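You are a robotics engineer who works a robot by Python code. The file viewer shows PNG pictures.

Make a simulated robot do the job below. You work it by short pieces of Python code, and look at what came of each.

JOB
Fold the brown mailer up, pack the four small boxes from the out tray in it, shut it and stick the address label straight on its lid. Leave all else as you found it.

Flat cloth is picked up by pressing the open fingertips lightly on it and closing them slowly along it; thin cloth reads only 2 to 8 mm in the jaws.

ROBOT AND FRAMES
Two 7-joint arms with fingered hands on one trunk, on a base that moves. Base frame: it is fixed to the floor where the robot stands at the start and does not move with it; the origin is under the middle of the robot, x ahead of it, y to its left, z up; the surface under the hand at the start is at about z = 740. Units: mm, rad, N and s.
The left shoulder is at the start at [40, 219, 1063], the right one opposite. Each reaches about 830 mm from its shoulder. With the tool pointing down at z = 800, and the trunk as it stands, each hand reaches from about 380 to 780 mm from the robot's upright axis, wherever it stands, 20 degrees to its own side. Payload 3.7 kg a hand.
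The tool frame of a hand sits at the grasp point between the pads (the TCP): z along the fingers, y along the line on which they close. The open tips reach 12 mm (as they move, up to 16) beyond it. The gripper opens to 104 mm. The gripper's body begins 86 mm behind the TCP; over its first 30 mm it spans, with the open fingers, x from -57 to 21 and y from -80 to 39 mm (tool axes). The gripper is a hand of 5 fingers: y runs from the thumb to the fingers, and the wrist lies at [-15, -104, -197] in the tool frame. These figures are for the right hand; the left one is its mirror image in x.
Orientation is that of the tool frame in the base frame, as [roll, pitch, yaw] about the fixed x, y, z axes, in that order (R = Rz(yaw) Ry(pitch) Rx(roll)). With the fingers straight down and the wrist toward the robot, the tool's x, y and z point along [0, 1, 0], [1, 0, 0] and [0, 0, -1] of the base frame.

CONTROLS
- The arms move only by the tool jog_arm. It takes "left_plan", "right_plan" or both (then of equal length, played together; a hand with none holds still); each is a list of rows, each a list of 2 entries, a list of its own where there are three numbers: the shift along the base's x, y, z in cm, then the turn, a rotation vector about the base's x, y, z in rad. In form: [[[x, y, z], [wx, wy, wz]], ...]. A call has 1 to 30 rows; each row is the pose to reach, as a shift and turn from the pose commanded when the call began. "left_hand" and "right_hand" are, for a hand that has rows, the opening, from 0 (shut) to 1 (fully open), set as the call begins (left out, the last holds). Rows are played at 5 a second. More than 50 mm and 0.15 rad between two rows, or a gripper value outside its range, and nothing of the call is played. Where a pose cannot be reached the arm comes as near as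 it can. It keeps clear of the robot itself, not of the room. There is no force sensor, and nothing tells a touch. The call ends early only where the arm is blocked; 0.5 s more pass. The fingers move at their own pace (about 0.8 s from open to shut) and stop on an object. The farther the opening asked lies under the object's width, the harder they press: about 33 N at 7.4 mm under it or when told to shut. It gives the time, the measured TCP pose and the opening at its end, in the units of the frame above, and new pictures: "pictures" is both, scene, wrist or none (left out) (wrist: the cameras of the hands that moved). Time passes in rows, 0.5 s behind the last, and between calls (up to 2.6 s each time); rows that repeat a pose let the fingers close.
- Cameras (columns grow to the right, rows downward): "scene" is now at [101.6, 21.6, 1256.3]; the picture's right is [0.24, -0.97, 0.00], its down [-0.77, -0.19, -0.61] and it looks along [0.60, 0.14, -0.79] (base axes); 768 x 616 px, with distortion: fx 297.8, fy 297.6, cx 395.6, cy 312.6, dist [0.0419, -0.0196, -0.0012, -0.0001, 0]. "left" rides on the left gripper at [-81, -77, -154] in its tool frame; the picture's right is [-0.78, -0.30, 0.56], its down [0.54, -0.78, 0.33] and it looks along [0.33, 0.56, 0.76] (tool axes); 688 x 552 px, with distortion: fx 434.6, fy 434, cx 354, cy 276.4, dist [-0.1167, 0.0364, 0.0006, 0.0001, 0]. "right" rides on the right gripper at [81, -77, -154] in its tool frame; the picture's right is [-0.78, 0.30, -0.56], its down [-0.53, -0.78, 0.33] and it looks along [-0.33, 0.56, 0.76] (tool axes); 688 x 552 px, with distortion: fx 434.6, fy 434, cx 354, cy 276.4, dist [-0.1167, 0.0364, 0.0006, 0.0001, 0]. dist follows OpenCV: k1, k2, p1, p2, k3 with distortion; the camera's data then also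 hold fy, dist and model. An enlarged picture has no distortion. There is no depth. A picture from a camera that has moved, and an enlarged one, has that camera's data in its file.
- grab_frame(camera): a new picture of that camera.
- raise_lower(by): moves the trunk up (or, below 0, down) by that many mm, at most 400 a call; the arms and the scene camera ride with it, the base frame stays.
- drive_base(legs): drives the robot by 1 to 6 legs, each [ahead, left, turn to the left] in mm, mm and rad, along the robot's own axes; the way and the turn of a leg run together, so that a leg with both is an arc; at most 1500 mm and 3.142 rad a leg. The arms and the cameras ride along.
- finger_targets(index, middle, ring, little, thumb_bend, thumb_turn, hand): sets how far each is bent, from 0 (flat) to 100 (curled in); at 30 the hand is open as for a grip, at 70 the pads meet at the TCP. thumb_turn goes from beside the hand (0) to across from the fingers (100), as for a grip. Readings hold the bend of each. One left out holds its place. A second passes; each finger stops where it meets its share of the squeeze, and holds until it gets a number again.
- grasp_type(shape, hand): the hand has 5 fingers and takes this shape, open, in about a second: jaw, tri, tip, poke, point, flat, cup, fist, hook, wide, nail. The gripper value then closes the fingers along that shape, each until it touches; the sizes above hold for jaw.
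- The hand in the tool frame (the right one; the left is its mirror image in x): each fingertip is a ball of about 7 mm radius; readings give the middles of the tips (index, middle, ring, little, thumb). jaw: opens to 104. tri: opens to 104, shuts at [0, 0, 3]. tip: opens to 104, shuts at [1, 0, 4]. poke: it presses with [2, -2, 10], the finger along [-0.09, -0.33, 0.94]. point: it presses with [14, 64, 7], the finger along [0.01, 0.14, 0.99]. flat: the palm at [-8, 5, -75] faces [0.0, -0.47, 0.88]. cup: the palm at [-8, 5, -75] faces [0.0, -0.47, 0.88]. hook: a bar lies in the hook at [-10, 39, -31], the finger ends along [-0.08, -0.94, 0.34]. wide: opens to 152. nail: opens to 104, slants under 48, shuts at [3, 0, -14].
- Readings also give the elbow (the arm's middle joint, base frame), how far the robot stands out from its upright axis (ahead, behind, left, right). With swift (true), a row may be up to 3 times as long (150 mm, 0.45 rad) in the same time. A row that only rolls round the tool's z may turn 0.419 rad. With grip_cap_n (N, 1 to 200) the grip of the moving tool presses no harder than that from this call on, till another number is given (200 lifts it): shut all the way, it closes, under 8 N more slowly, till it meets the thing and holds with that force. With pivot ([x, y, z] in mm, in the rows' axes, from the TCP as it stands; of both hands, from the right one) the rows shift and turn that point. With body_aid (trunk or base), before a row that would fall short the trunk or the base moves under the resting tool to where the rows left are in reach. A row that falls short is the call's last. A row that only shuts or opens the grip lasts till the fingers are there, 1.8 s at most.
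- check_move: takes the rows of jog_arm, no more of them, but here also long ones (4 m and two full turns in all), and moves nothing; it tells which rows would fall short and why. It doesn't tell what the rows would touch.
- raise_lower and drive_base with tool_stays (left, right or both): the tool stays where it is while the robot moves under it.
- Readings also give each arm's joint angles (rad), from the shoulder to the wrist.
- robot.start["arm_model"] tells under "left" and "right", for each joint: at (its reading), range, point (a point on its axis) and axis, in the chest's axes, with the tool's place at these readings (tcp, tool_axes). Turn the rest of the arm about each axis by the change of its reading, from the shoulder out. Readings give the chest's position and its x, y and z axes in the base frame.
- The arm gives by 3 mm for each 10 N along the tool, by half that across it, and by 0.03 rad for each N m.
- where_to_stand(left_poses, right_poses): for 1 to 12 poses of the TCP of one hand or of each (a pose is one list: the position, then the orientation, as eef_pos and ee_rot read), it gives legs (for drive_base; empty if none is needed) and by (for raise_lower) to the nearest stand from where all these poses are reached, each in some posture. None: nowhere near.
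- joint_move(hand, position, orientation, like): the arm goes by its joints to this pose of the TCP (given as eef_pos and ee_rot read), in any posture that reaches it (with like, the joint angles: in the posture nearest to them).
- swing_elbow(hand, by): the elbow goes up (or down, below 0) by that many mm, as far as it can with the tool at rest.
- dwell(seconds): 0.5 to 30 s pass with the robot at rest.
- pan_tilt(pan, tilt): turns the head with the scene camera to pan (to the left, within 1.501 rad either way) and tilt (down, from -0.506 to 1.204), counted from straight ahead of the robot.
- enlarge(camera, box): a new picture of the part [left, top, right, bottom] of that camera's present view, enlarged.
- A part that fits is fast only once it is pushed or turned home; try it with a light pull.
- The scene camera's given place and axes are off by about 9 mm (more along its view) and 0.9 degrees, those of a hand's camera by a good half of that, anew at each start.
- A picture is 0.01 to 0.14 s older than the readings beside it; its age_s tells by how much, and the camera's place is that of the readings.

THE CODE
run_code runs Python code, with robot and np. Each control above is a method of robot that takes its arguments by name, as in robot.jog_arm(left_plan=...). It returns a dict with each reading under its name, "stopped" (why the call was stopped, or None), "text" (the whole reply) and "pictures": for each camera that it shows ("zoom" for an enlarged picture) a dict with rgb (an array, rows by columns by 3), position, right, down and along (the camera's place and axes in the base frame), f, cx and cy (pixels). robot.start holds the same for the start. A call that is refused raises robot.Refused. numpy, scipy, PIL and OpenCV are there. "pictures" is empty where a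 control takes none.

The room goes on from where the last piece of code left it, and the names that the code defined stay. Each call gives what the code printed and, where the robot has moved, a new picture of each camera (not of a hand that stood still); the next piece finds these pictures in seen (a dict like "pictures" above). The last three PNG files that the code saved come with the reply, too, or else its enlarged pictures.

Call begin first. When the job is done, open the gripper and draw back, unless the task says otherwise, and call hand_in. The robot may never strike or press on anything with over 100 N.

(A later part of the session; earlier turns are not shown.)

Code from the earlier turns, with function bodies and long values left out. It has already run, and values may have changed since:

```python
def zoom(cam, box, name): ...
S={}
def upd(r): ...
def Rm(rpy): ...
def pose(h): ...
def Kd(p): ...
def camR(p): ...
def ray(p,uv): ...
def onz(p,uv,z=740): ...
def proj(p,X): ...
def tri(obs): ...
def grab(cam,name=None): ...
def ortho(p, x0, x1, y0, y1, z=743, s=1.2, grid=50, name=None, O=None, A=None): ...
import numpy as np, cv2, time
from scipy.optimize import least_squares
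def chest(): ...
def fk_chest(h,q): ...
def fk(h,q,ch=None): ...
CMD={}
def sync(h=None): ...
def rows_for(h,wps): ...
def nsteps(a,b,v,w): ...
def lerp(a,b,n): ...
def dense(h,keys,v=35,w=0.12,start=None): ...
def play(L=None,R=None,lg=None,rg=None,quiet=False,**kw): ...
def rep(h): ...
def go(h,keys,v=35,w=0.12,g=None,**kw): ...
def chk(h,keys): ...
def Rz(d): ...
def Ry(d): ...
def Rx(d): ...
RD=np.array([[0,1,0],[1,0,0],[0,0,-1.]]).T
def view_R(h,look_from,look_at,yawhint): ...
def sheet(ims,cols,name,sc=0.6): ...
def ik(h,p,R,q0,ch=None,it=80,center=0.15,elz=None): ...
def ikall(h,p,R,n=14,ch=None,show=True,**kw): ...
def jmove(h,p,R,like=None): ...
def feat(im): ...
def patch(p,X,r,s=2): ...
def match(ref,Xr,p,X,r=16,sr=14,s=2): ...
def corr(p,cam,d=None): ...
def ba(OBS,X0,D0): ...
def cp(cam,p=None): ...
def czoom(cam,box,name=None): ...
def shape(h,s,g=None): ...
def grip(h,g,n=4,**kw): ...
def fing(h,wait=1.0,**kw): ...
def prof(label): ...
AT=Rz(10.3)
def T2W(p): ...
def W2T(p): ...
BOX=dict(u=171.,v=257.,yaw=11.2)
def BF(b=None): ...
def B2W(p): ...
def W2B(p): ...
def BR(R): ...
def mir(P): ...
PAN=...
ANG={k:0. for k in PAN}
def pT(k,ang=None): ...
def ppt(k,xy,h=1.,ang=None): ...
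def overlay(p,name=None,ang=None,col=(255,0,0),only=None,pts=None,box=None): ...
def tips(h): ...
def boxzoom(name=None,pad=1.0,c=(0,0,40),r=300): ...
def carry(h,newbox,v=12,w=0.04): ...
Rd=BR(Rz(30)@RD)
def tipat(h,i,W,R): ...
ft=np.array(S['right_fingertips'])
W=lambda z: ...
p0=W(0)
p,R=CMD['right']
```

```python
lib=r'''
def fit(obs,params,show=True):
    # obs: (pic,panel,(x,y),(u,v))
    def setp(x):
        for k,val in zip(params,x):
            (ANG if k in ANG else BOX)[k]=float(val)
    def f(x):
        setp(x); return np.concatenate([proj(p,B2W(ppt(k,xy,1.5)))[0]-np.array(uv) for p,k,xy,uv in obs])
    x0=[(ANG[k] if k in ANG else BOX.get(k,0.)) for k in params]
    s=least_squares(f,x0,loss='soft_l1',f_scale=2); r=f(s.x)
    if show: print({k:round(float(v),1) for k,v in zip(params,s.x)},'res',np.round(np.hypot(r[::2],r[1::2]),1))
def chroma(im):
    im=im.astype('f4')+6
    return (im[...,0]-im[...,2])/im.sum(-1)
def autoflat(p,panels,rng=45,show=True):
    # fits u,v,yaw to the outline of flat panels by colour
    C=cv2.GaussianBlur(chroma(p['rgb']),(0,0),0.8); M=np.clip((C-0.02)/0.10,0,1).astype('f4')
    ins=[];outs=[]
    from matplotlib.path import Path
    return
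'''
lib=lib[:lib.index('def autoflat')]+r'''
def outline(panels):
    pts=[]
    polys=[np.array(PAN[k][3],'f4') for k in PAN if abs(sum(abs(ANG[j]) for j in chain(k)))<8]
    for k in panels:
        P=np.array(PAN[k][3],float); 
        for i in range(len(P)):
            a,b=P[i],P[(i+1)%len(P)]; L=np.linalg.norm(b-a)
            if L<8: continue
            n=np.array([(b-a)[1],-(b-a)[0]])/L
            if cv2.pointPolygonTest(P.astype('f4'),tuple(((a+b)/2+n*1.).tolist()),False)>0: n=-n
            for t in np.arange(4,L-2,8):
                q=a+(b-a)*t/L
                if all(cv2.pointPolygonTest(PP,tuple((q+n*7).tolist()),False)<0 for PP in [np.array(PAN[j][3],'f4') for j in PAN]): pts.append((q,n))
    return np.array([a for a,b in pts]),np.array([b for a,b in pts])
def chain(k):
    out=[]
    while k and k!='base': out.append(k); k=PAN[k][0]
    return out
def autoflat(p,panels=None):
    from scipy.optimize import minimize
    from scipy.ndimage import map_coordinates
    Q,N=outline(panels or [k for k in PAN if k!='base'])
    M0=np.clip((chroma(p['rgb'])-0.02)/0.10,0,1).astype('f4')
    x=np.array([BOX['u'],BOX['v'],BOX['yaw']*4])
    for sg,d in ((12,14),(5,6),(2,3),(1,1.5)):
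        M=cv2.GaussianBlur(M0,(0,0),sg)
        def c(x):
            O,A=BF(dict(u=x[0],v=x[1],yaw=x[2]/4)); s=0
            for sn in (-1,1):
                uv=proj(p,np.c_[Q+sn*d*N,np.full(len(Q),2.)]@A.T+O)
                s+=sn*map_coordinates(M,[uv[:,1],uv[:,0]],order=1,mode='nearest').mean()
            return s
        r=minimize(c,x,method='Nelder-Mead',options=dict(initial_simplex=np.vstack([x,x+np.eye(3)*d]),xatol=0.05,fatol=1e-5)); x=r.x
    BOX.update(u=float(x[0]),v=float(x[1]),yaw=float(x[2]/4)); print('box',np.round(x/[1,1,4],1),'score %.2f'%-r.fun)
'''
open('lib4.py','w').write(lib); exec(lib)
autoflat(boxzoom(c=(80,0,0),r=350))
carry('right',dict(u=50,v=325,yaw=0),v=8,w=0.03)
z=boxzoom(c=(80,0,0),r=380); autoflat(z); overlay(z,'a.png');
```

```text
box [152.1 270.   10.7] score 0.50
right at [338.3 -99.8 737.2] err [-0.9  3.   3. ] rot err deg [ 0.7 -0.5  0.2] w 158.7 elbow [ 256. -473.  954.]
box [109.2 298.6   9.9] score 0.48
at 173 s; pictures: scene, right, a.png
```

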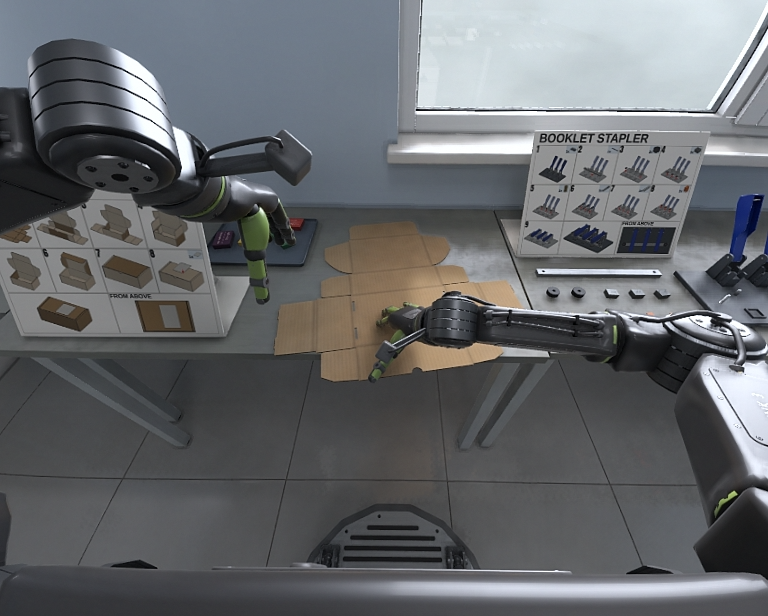

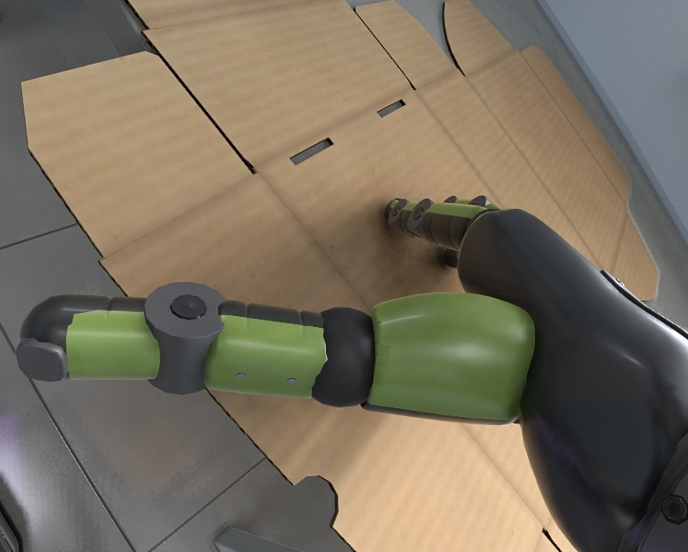

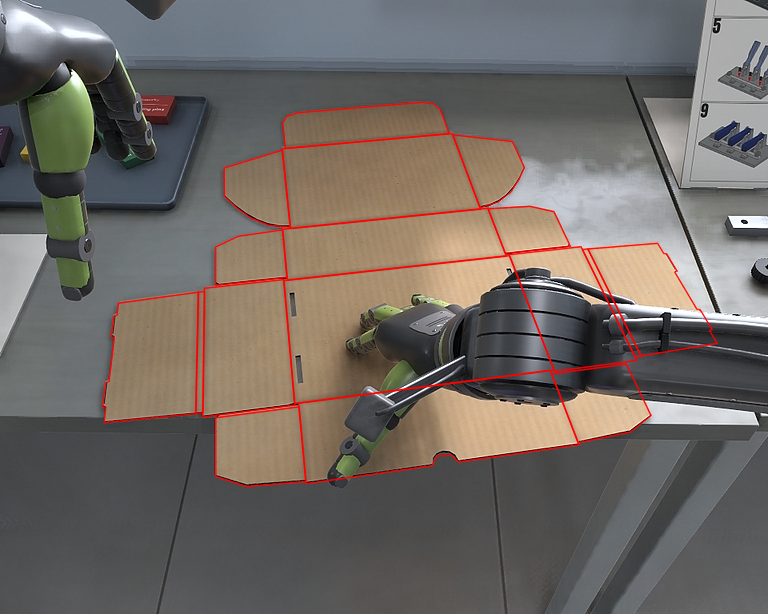

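```python
def drag(h,xy,d,R,zp=4.5,i=1,v=8,turn=0):
    p,Rc=CMD[h]
    p0=tipat(h,i,B2W([xy[0],xy[1],0]),R)
    go(h,[(p+[0,0,30],Rc),(p0+[0,0,40],R),(p0+[0,0,14],R)],quiet=True)
    go(h,[(p0+[0,0,zp],R)],v=4,quiet=True)
    R2=Rz(turn)@R
    go(h,[(tipat(h,i,B2W([xy[0],xy[1],zp])+AT@[d[0],d[1],0],R2),R2)],v=v,w=0.04)
    p,Rc=CMD[h]; go(h,[(p+[0,0,25],Rc)],v=10,quiet=True)
    z=boxzoom(c=(80,0,0),r=380); autoflat(z); return z
z=drag('right',(100,-130),(-120,10),AT@Rz(35)@RD,turn=-15)
overlay(z,'a.png');
```

```text
right at [ 365.7 -221.1  737.9] err [1.7 3.4 4.8] rot err deg [ 0.2 -0.7  0. ] w 163.6 elbow [ 209. -570.  970.]
box [ 72.4 320.8  -2.4] score 0.51
at 181 s; pictures: scene, right, a.png
```

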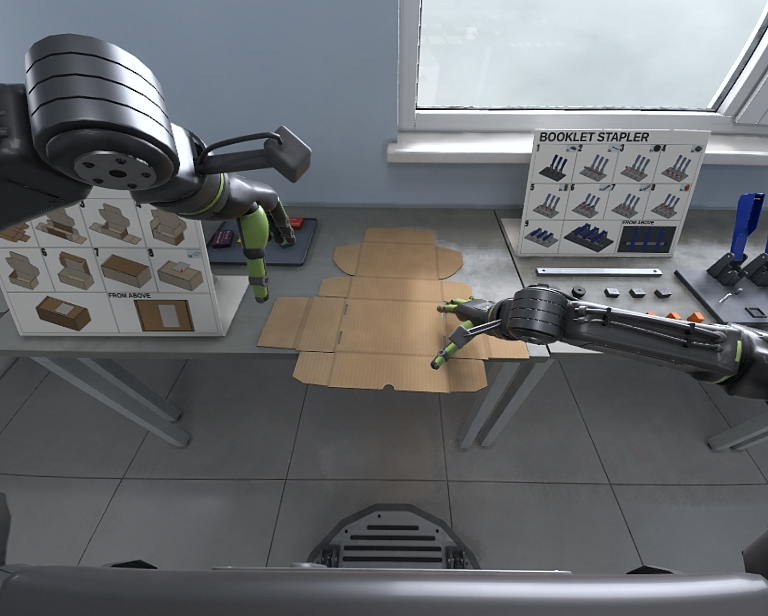

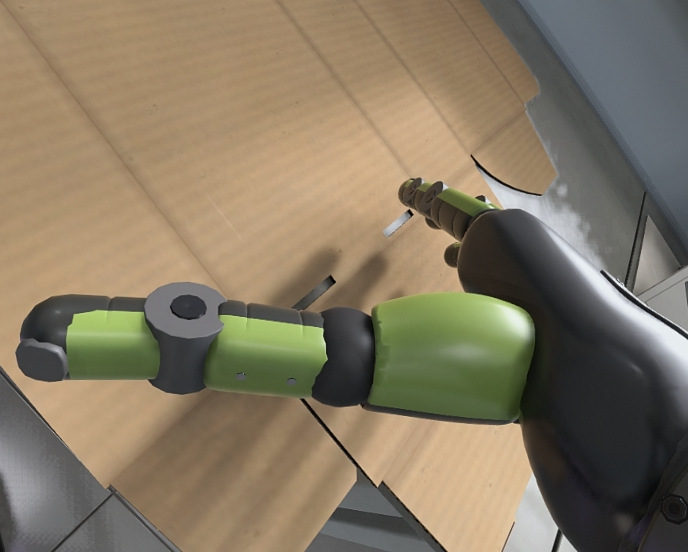

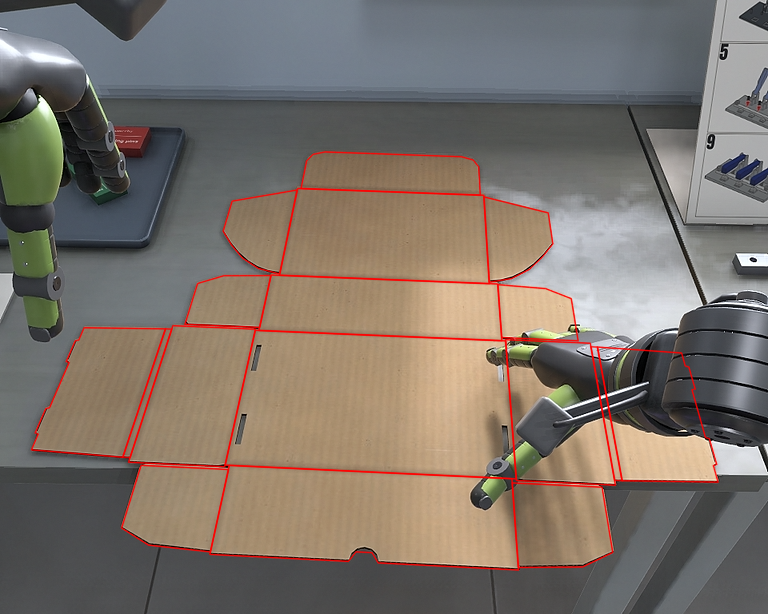

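```python
z=drag('right',(90,20),(-70,0),AT@Rz(35)@RD,turn=3)
lib=r'''
def arc(a,b,L,n):
    a=np.array(a,float); b=np.array(b,float); c=np.linalg.norm(b-a); d=(b-a)/c
    n=np.array(n,float); n=n-d*(n@d); n/=np.linalg.norm(n)
    hgt=np.sqrt(max(0,L*L-c*c))*0.42
    return [a,a+(b-a)*0.45+n*hgt,a+(b-a)*0.78+n*hgt*0.75,b]
def handpts(h,ft=None):
    ft=np.array(S[h+'_fingertips'] if ft is None else ft,float).copy(); m=np.array([1 if h=='right' else -1,1,1]); ft*=m
    out=[]
    def cap(n,a,b,r,st=5):
        a=np.array(a,float);b=np.array(b,float); k=max(2,int(np.linalg.norm(b-a)/st)+1)
        for q in np.linspace(a,b,k): out.append((n,q*m,r))
    for i,(n,x,y,z,L) in enumerate([('index',7,28,-78,87),('middle',-10,31,-76,93),('ring',-27,28,-79,89),('little',-43,22,-84,73)]):
        d=ft[i]-np.array([x,y,z]); J=arc((x,y,z),ft[i],L,(0,d[2],-d[1]))
        for a,b in zip(J,J[1:]): cap(n,a,b,8.3)
        cap('palm',(x*0.9-2,y-3,z-3),(x*0.7-3,-45,-118),12,8)
    J=arc((8,-28,-92),ft[4],104,(0.5,-1,0.3))
    cap('thumb',J[0],J[1],13); cap('thumb',J[1],J[2],9); cap('thumb',J[2],J[3],8.5)
    cap('wrist',(-15,-56,-133),(-15,-72,-155),35,10); cap('wrist',(-15,-104,-197),(-15,-104,-197),52)
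    cap('cam',(20,-78,-163),(86,-86,-165),12,10); cap('cam',(87,-87,-167),(87,-87,-167),31)
    return np.array([o[0] for o in out]),np.array([o[1] for o in out]),np.array([o[2] for o in out])
def pdist2(P,poly):
    poly=np.array(poly,float); a=poly; b=np.roll(poly,-1,0); e=b-a
    t=np.clip(((P[:,None]-a)*e).sum(-1)/(e*e).sum(-1),0,1); d=np.linalg.norm(P[:,None]-a-t[...,None]*e,axis=-1).min(1)
    y=P[:,1:2]; x=P[:,0:1]
    cr=((a[:,1]>y)!=(b[:,1]>y))&(x<a[:,0]+(y-a[:,1])*e[:,0]/np.where(e[:,1]==0,1e-9,e[:,1]))
    return np.where(cr.sum(1)%2==1,0,d)
def paneld(k,PB,ang=None):
    R,t=pT(k,ang); q=(PB-t)@R
    return np.hypot(pdist2(q[:,:2],PAN[k][3]),q[:,2]-1)-1
def boxd(P,lo,hi):
    d=np.maximum(np.array(lo)-P,P-np.array(hi)); return np.linalg.norm(np.maximum(d,0),axis=1)+np.minimum(d.max(1),0)
def cardd(P,u0,u1,v0,v1):
    e=np.array([u1-u0,257.]); t=np.clip((np.c_[P[:,0]-u0,P[:,2]]@e)/(e@e),0,1)
    d=np.linalg.norm(np.c_[P[:,0]-u0,P[:,2]]-t[:,None]*e,axis=1)
    return np.hypot(d,np.maximum(0,np.maximum(v0-P[:,1],P[:,1]-v1)))-4
def roomd(W):
    P=W2T(W)
    return {'table':boxd(P,(0,-2000,-30),(570,2500,0)),'cardL':np.minimum(cardd(P,28,195,675,1110),boxd(P,(30,678,0),(225,1110,5))),'cardR':np.minimum(cardd(P,322,490,-440,0),boxd(P,(322,-440,0),(520,0,5))),
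      'tray':boxd(P,(268,565,0),(500,860,14)),'parts':boxd(P,(80,-500,0),(280,-38,28)),'wall':575-P[:,0],'sill':boxd(P,(520,-1500,125),(600,350,175))}
def clear(h,p,R,ft=None,ang=None,q=None,other=None):
    n,P,r=handpts(h,ft); W=P@R.T+p
    if q is not None:
        _,_,pts,_=fk(h,q); seg=np.linspace(pts[3],pts[5],10); seg2=np.linspace(pts[2],pts[3],6)
        W=np.vstack([W,seg,seg2]); n=np.r_[n,['fore']*10,['upper']*6]; r=np.r_[r,[50]*10,[58]*6]
    out={}; PB=W2B(W)
    for k in PAN:
        d=paneld(k,PB,ang)-r; i=d.argmin(); out[k]=(d[i],n[i])
    for k,d in roomd(W).items():
        d=d-r; i=d.argmin(); out[k]=(d[i],n[i])
    if other is not None:
        h2='left' if h=='right' else 'right'; n2,P2,r2=handpts(h2,other[2] if len(other)>2 else None); W2=P2@other[1].T+other[0]
        D=np.linalg.norm(W[:,None]-W2,axis=-1)-r[:,None]-r2; i,j=np.unravel_index(D.argmin(),D.shape); out['other']=(D[i,j],n[i]+'/'+n2[j])
    return out
def cshow(c,th=12):
    return ' '.join('%s:%.0f(%s)'%(k,v[0],v[1]) for k,v in sorted(c.items(),key=lambda kv:kv[1][0]) if v[0]<(th if k in PAN or k=='table' else 40))
def sim(h,keys,angs=None,ft=None,other='auto',th=10,q=None):
    q=np.array(S[h+'_joint angles'] if q is None else q); h2='left' if h=='right' else 'right'
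    if other=='auto': other=CMD[h2]
    cur=CMD[h]
    for i,k in enumerate(keys):
        for w in dense(h,[k],60,0.3,start=cur): q,e,m,pts=ik(h,w[0],w[1],q,it=14)
        cur=k; a=dict(ANG); a.update(angs[i] if angs else {})
        print(i,'e%.0f m%.2f'%(e,m),cshow(clear(h,k[0],k[1],ft,a,q,other),th))
    return q
def HR(yaw,up=0,roll=0):
    # hand turned to yaw (box frame), tool z swung up toward the front by up, rolled about its heading
    return BF()[1]@Rz(yaw)@Rx(roll)@Ry(-up)@RD
def tp(h,i,pb,R,ft=None):
    f=np.array((S[h+'_fingertips'] if ft is None else ft)[i]); return (B2W(pb)-R@f,R)
'''
open('lib5.py','w').write(lib); exec(lib)
p,R=CMD['right']; go('right',[(p+[0,-40,60],R)])
fing('right',wait=2,index=0,middle=100,ring=100,little=100,thumb_bend=100,thumb_turn=60)
fing('left',wait=2.5,index=14,middle=7,ring=14,little=0,thumb_bend=100,thumb_turn=0)
print(S['right_bend'],S['right_fingertips']); print(S['left_bend'],S['left_fingertips'])
overlay(z,'a.png');
```

```text
right at [ 340.  -112.2  738.3] err [0.5 3.4 4.4] rot err deg [ 0.7 -0.6  0.1] w 163.6 elbow [ 247. -494.  960.]
box [ 50.6 320.9  -2.4] score 0.49
right at [ 339.3 -152.7  819.5] err [-0.2  2.9  0.6] rot err deg [-0.1  0.2  0.1] w 163.6 elbow [ 241. -532. 1006.]
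[0.0, 100.0, 100.0, 100.0, 100.0, 81.0] [[11.4, 96.1, -24.6], [-11.0, -7.1, -57.1], [-24.9, -10.2, -62.9], [-36.3, -9.0, -67.0], [23.0, 36.6, -36.1]]
[13.0, 8.0, 14.0, 0.0, 100.0, 4.0] [[-8.7, 80.7, -8.9], [11.0, 96.1, -10.4], [30.7, 82.2, -9.9], [52.8, 76.2, -38.4], [-38.6, 44.7, -54.0]]
at 196 s; pictures: scene, right, left, a.png
```

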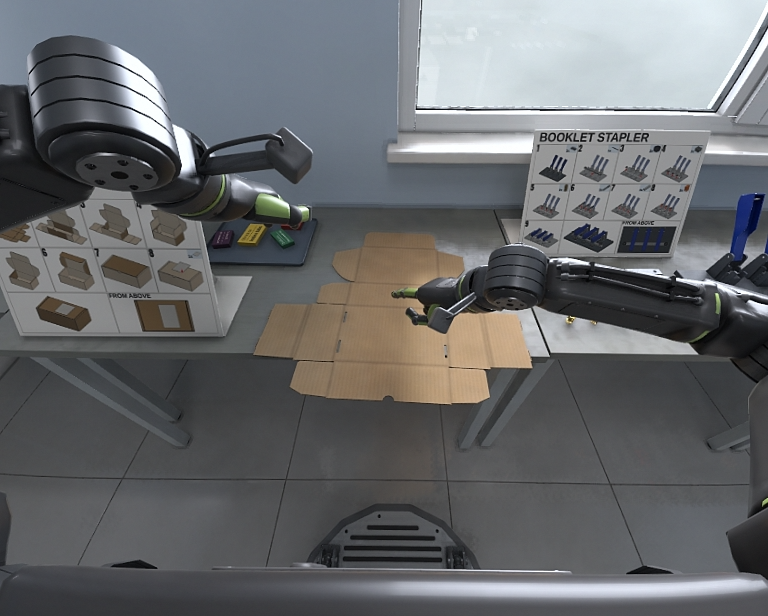

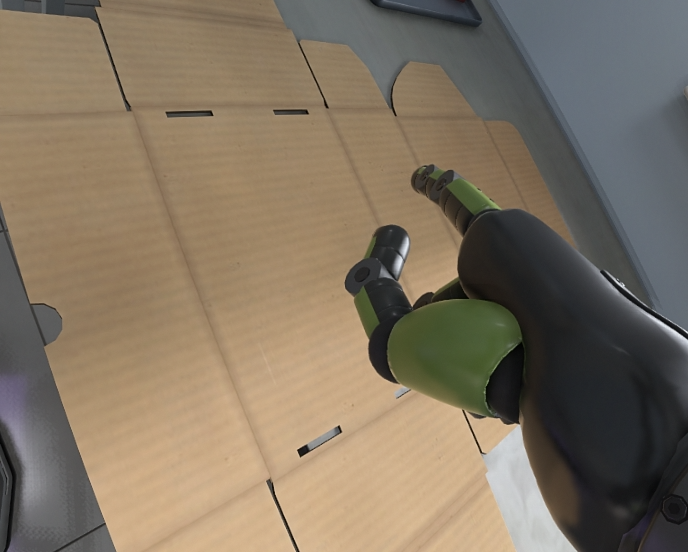

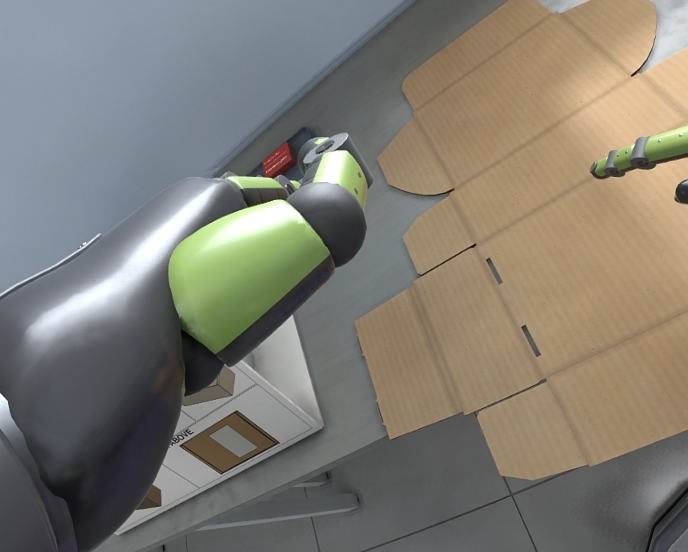

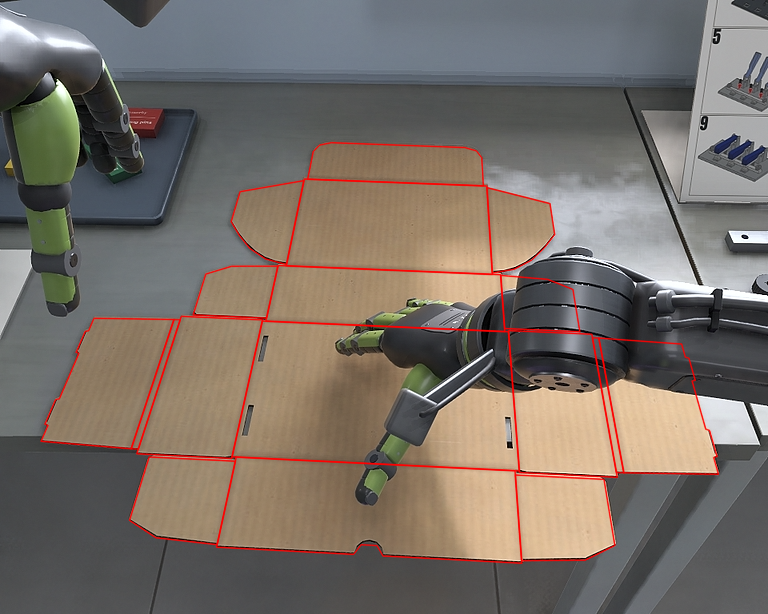

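```python
RLh=HR(-70)
kL=[tp('left',1,(10,25,120),RLh),tp('left',1,(10,25,16),RLh)]
sim('left',kL); print(chk('left',kL))
def fw(th,r=62,y=-25,off=8.5):
    t=np.radians(th); return (-76-r*np.cos(t)-off*np.sin(t),y,1+r*np.sin(t)-off*np.cos(t))
kR=[tp('right',0,(-200,-60,90),HR(45,20)),tp('right',0,(-200,-60,-20),HR(45,46)),tp('right',0,(-138,-25,-20),HR(45,46))]
ths=[0,20,40,60,80,100,120]
kR+=[tp('right',0,fw(t),HR(45,np.interp(t,[0,20,90,120],[46,44,25,20]))) for t in ths]
sim('right',kR,[{}]*3+[{'F':t} for t in ths],other=kL[-1]); print(chk('right',kR))
```

```text
0 e0 m0.69 other:19(middle/index)
1 e0 m0.75 base:4(index) table:6(index)
every row is in reach
left fingertips at the last pose, as now bent (base frame): [[355.0, -44.0, 754.0], [380.0, -48.0, 756.0], [390.0, -27.0, 755.0], [409.0, -11.0, 783.0], [311.0, -26.0, 799.0]]
0 e277 m0.02 
1 e0 m0.50 
2 e0 m0.57 
3 e0 m0.52 F:-1(index)
4 e0 m0.41 F:-1(index)
5 e0 m0.26 F:-1(index)
6 e0 m0.17 F:-1(index)
7 e0 m0.12 F:-1(index)
8 e0 m0.13 F:-1(index)
9 e0 m0.19 F:-1(index)
right hand would fall short: row 1, 2 (row 1: joint 4 at its end (1 is at the shoulder); short by 117.0 mm and 0.192 rad; another posture of the arm reaches the last pose; with body_aid the robot looks for a place from which the rows are in reach)
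right fingertips at the last pose, as now bent (base frame): [[324.0, -104.0, 799.0], [276.0, -204.0, 794.0], [285.0, -217.0, 799.0], [294.0, -224.0, 803.0], [278.0, -145.0, 789.0]]
at 196 s; pictures: scene
```

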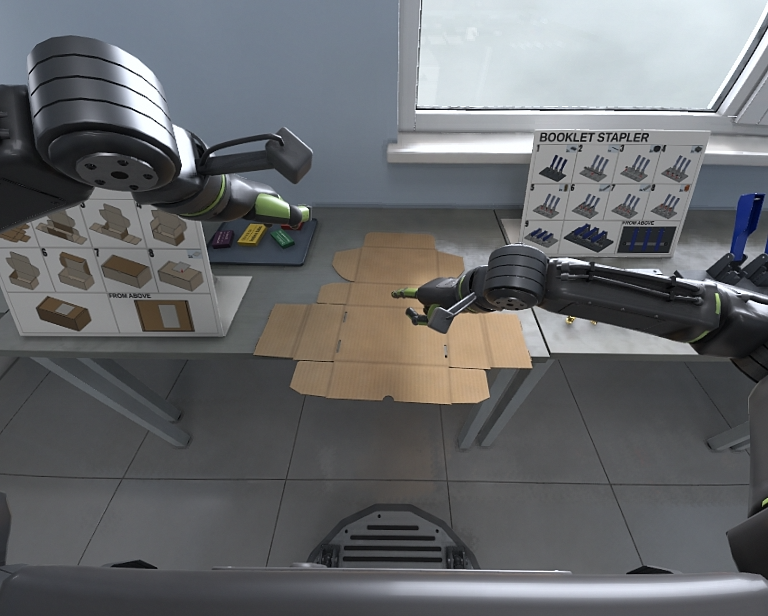

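```python
def drive(legs,**kw):
    r=upd(robot.drive_base(legs=legs,**kw)); sync(); print('drive',r['stopped'],W2T([*S['robot x, y, heading'][:2],740])[:2],'head %.1f'%(np.degrees(S['robot x, y, heading'][2])-10.3)); return r
drive([[-110,0,0]])
sim('left',kL); print(chk('left',kL))
kR[0]=tp('right',0,(-190,-60,70),HR(45,35)); kR[1]=tp('right',0,(-190,-60,-20),HR(45,46))
sim('right',kR,[{}]*3+[{'F':t} for t in ths],other=kL[-1]); print(chk('right',kR))
```

```text
drive None [-551.5  317.1] head 0.2
0 e0 m0.79 
1 e0 m0.89 base:4(index) table:6(index)
every row is in reach
left fingertips at the last pose, as now bent (base frame): [[355.0, -45.0, 754.0], [380.0, -49.0, 756.0], [390.0, -28.0, 755.0], [409.0, -12.0, 783.0], [312.0, -26.0, 799.0]]
0 e0 m0.22 
1 e0 m0.68 
2 e0 m0.80 
3 e0 m0.75 F:-1(index)
4 e0 m0.65 F:-1(index)
5 e0 m0.53 F:-1(index)
6 e0 m0.46 F:-1(index)
7 e0 m0.45 F:-1(index)
8 e0 m0.50 F:-1(index)
9 e0 m0.57 F:-1(index)
every row is in reach
right fingertips at the last pose, as now bent (base frame): [[324.0, -106.0, 800.0], [277.0, -205.0, 795.0], [286.0, -218.0, 799.0], [294.0, -225.0, 803.0], [279.0, -147.0, 790.0]]
at 198 s; pictures: scene, right, left
```

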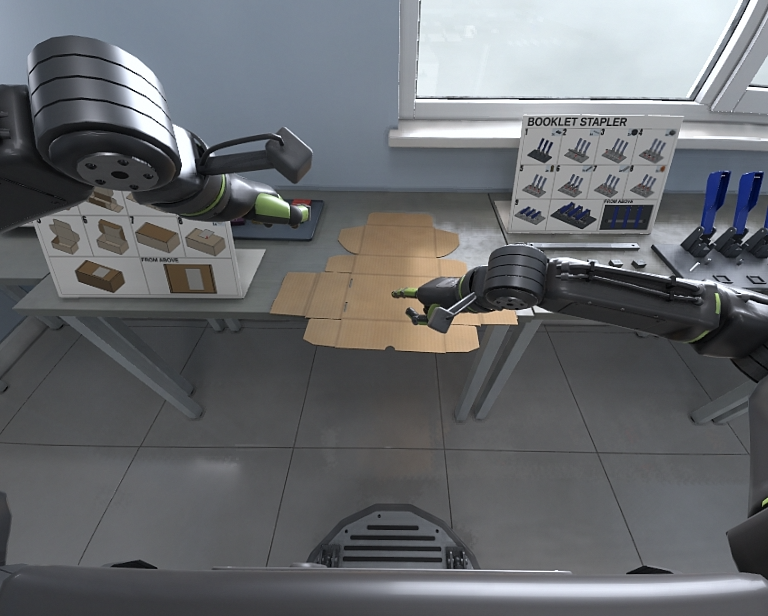

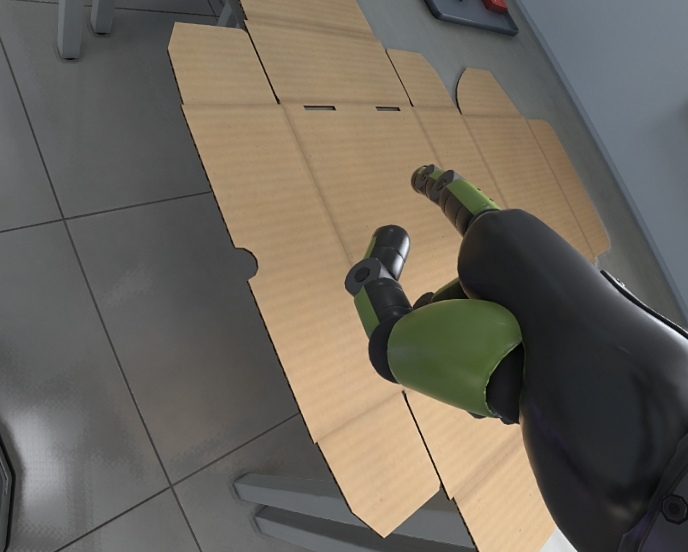

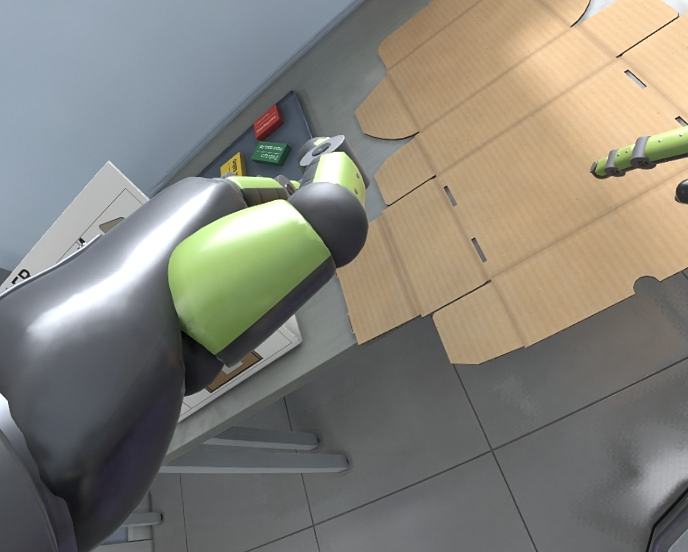

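```python
go('right',kR[:3])
go('left',kL)
go('left',[tp('left',1,(10,25,5),RLh)],v=4); print(W2B(tips('left')))
go('right',kR[3:7],v=8,w=0.05); print(W2B(tips('right'))[0],fw(60),S['right_bend'])
ANG['F']=60
overlay(boxzoom(c=(0,0,0),r=300),'a.png');
```

```text
right at [ 219.5 -164.5  635.6] err [ 0.1 -0.3  1.8] rot err deg [-0.   0.2  0.2] w 47.2 elbow [-139. -502.  749.]
left at [324.2  32.  744.2] err [-0.9  0.5 -1.4] rot err deg [-0.2  0.1  0.2] w 50.6 elbow [ 15. 232. 961.]
left at [325.2  31.2 736.6] err [ 0.1 -0.3  2. ] rot err deg [-0.8 -0.3  0.3] w 50.9 elbow [ 12. 232. 956.]
[[-11.3  28.7  10.3]
 [ 10.8  23.9   9.2]
 [ 23.3  44.2   8.5]
 [ 42.7  58.6  36. ]
 [-54.   56.8  51.3]]
right at [ 231.1 -177.8  715.6] err [-0.9 -2.6 -1.7] rot err deg [-0.5 -0.1 -0.1] w 41.7 elbow [-116. -489.  746.]
[-120.1  -22.8   38.2] (np.float64(-114.36121593216772), -25, np.float64(50.443575034635195)) [5.0, 100.0, 100.0, 100.0, 100.0, 81.0]
at 208 s; pictures: scene, right, left, a.png
```

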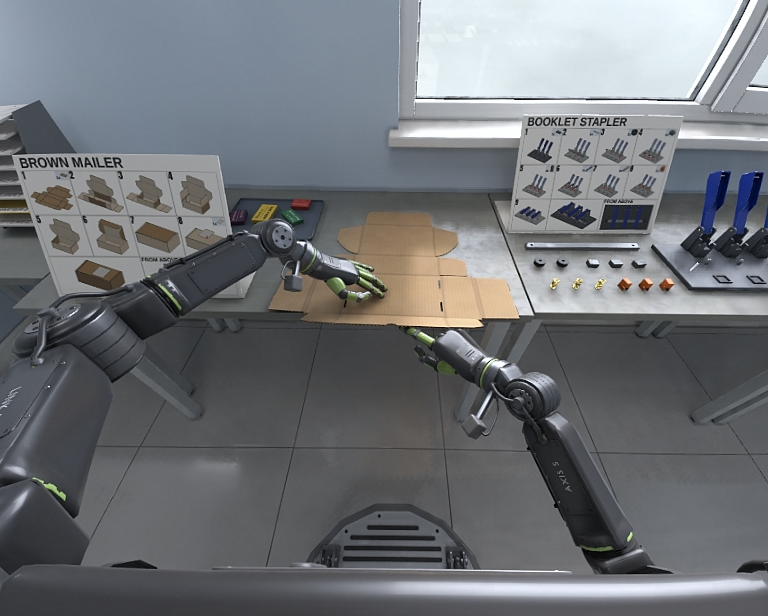

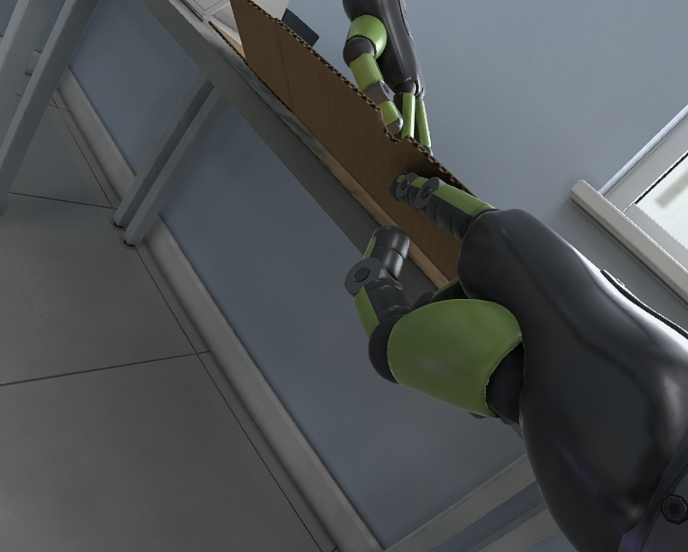

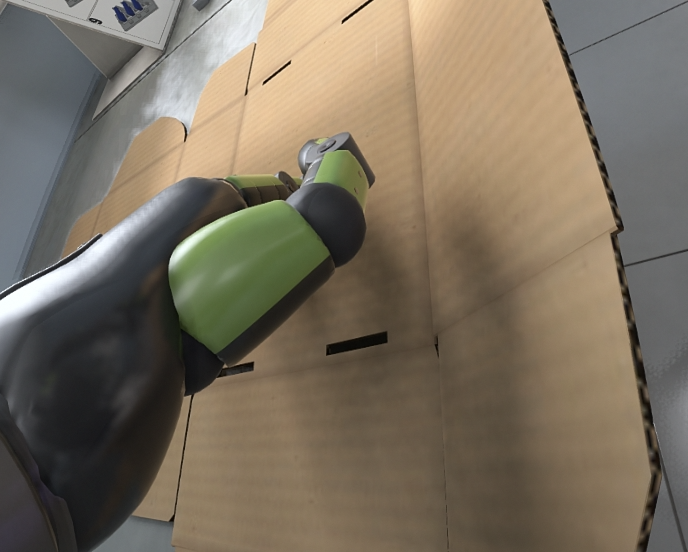

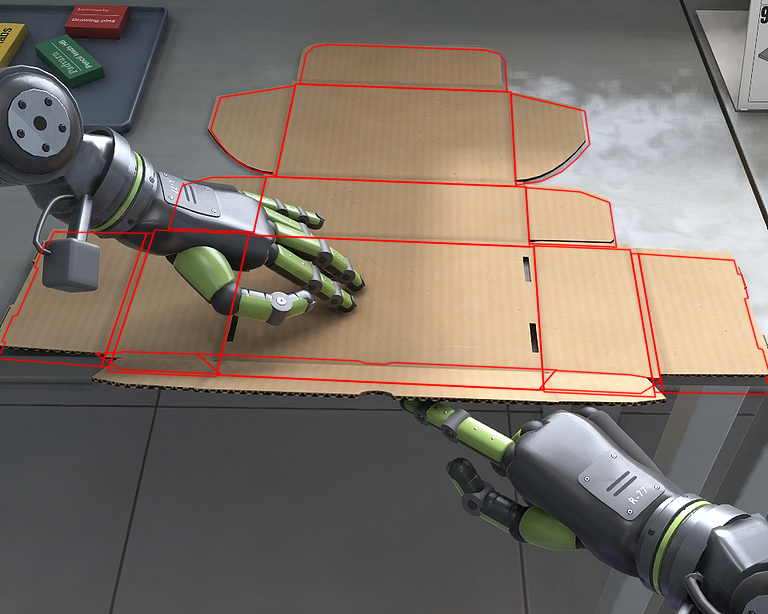

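```python
z=boxzoom(c=(0,0,0),r=360,name='a.png')
pr=cp('right'); pl=cp('left')
sheet([overlay(pr),overlay(pl)],2,'b.png',sc=1)
print(S['left_bend'],W2B(tips('left')))
```

```text
[13.0, 9.0, 16.0, 0.0, 100.0, 5.0] [[-11.   29.8  14.7]
 [ 12.8  24.1  13.9]
 [ 25.6  46.9  13.7]
 [ 46.6  58.3  44.2]
 [-51.8  55.6  57.8]]
at 211 s; pictures: a.png, b.png
```

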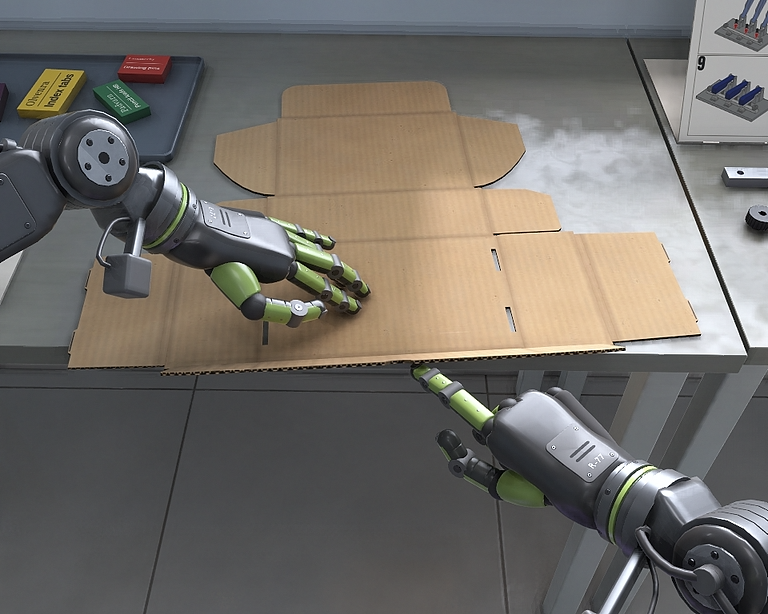

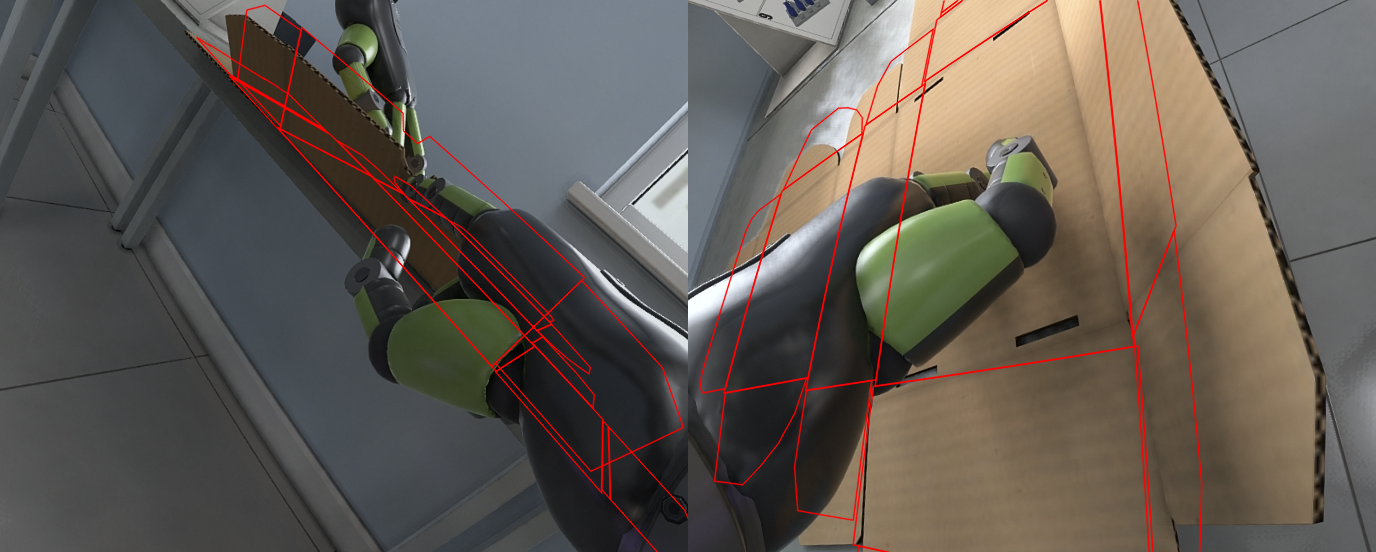

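```python
go('right',[tp('right',0,(-170,-25,20),HR(45,40))],v=8)
go('left',[tp('left',1,(10,25,40),RLh)],v=10)
z=boxzoom(c=(40,0,0),r=360); BOX['yaw']=3; autoflat(z,[k for k in PAN if k not in('base','F','eFL','eFR')]); ANG['F']=20
overlay(z,'a.png');
```

```text
right at [ 187.3 -180.1  689.7] err [ 0.5 -0.1  0.3] rot err deg [ 0.1 -0.2 -0.1] w 47.5 elbow [-166. -522.  758.]
left at [325.   32.9 766. ] err [ 0.5 -0.2 -1.5] rot err deg [ 0.1 -0.1 -0.1] w 50.8 elbow [ 14. 239. 974.]
box [ 65.3 320.1   5.2] score 0.43
at 215 s; pictures: scene, right, left, a.png
```

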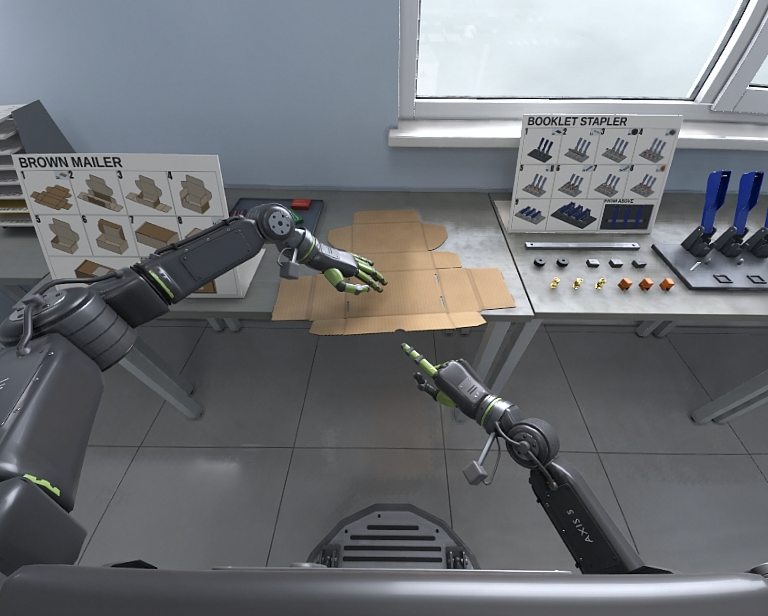

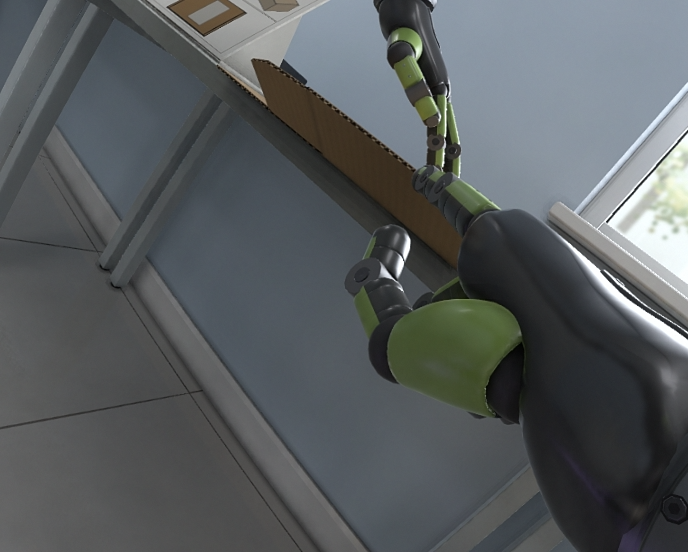

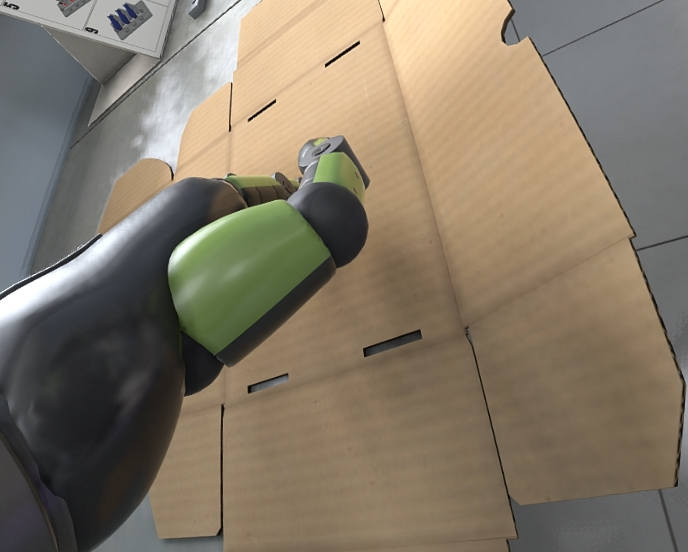

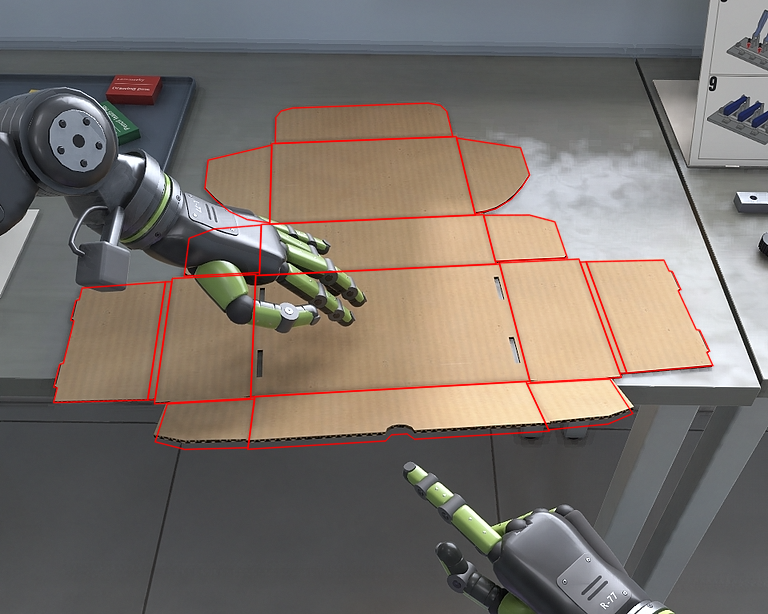

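```python
fing('left',wait=1.5,index=22,middle=20,ring=26,little=10,thumb_bend=100,thumb_turn=75)
print(S['left_bend'],S['left_fingertips'])
ANG['F']=27
RLh=HR(-92)
kL=[tp('left',1,(-8,0,40),RLh),tp('left',1,(-8,0,14),RLh)]
sim('left',kL,[{'F':27},{'F':110}],th=25); print(chk('left',kL))
ths=[20,40,60,80,100,115]
def kF(t): return tp('right',0,fw(t,r=66,y=-10),HR(45,np.interp(t,[0,20,90,120],[46,44,25,20])))
sim('right',[kF(t) for t in ths],[{'F':t} for t in ths],other=kL[-1])
```

```text
[22.0, 20.0, 26.0, 10.0, 100.0, 30.0] [[-6.8, 70.4, -1.8], [11.5, 76.7, 1.6], [27.9, 65.3, -1.0], [50.0, 71.6, -28.7], [-32.5, 37.9, -41.0]]
0 e0 m0.72 
1 e0 m0.72 F:-13(thumb) base:4(middle) table:6(middle) eFL:8(thumb)
every row is in reach
left fingertips at the last pose, as now bent (base frame): [[361.0, -73.0, 757.0], [380.0, -76.0, 754.0], [394.0, -60.0, 756.0], [417.0, -61.0, 785.0], [328.0, -48.0, 796.0]]
0 e0 m0.76 F:-1(index)
1 e0 m0.62 F:-1(index)
2 e0 m0.52 F:-1(index)
3 e0 m0.49 F:-1(index)
4 e0 m0.46 F:-1(index) other:39(index/thumb)
5 e0 m0.44 F:-1(index) other:32(index/index)
at 217 s; pictures: scene, left
```

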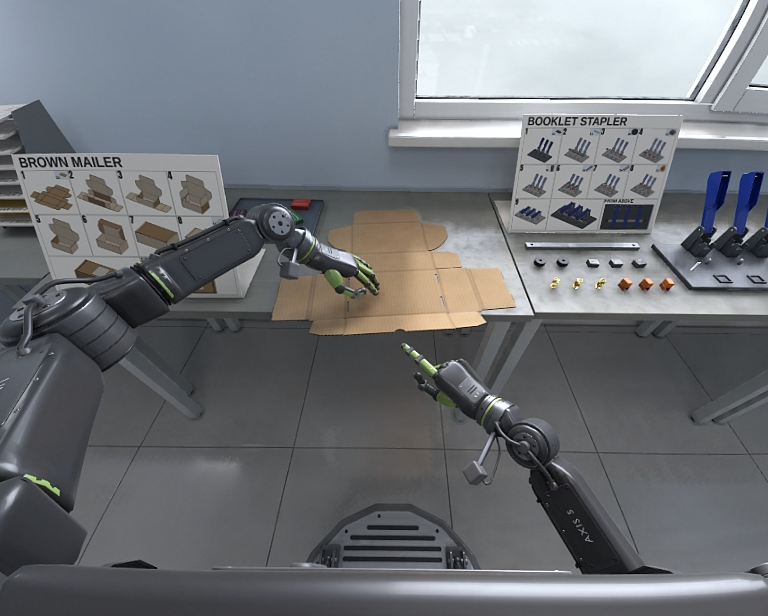

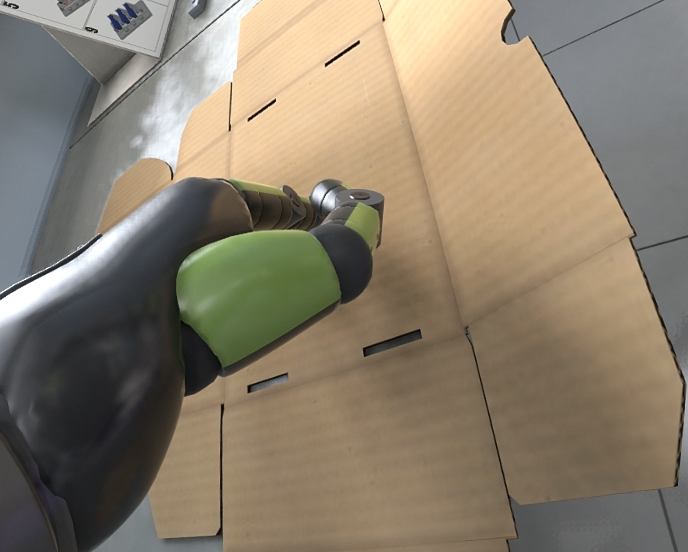

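```python
p,R=CMD['left']; go('left',[(p+[0,0,30],R)],quiet=True)
shape('left','jaw')
RLh=HR(-90,-1)
def hold(xy,z,R): return (B2W([xy[0],xy[1],z]),R)
kL=[hold((-12,10),50,RLh),hold((-12,10),18,RLh)]
sim('left',kL,[{'F':27},{'F':108}],th=25)
go('left',kL); go('left',[hold((-12,10),9,RLh)],v=3); print(W2B(tips('left')),S['left_bend'])
go('right',[tp('right',0,fw(5,r=70,y=-10),HR(45,45))],v=10)
go('right',[kF(t) for t in (20,40,60,80,100)],v=8,w=0.05); print(W2B(tips('right'))[0],np.array(fw(100,66,-10)),S['right_bend'])
ANG['F']=92
overlay(boxzoom(c=(0,0,0),r=330),'a.png');
```

```text
0 e0 m0.55 
1 e0 m0.53 base:3(middle) table:5(middle) F:15(thumb)
left at [373.5 -68.2 757.3] err [-0.1 -2.  -0.7] rot err deg [0.  0.  0.2] w 104.1 elbow [ 80. 116. 978.]
left at [375.  -67.3 753.4] err [ 1.4 -1.1  4.4] rot err deg [-0.8 -0.6  0.2] w 103.1 elbow [ 80. 118. 974.]
[[-17.  -50.6  10.3]
 [  0.7 -50.2  10.4]
 [ 17.6 -51.6  13.1]
 [ 31.8 -47.3  31. ]
 [-11.4  68.   11.3]] [30.0, 30.0, 30.0, 32.0, 30.0, 97.0]
right at [ 233.6 -170.7  651.8] err [-0.7  1.2 -0.8] rot err deg [ 0.1 -0.1 -0.1] w 47.5 elbow [-104. -521.  761.]
right at [ 291.4 -173.6  750.7] err [0.1 3.1 4.2] rot err deg [ 0.8 -0.9  0.3] w 44.6 elbow [  12. -530.  801.]
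[-78.1  -5.2  68.3] [-72.9 -10.   67.5] [1.0, 100.0, 100.0, 100.0, 100.0, 81.0]
at 229 s; pictures: scene, right, left, a.png
```

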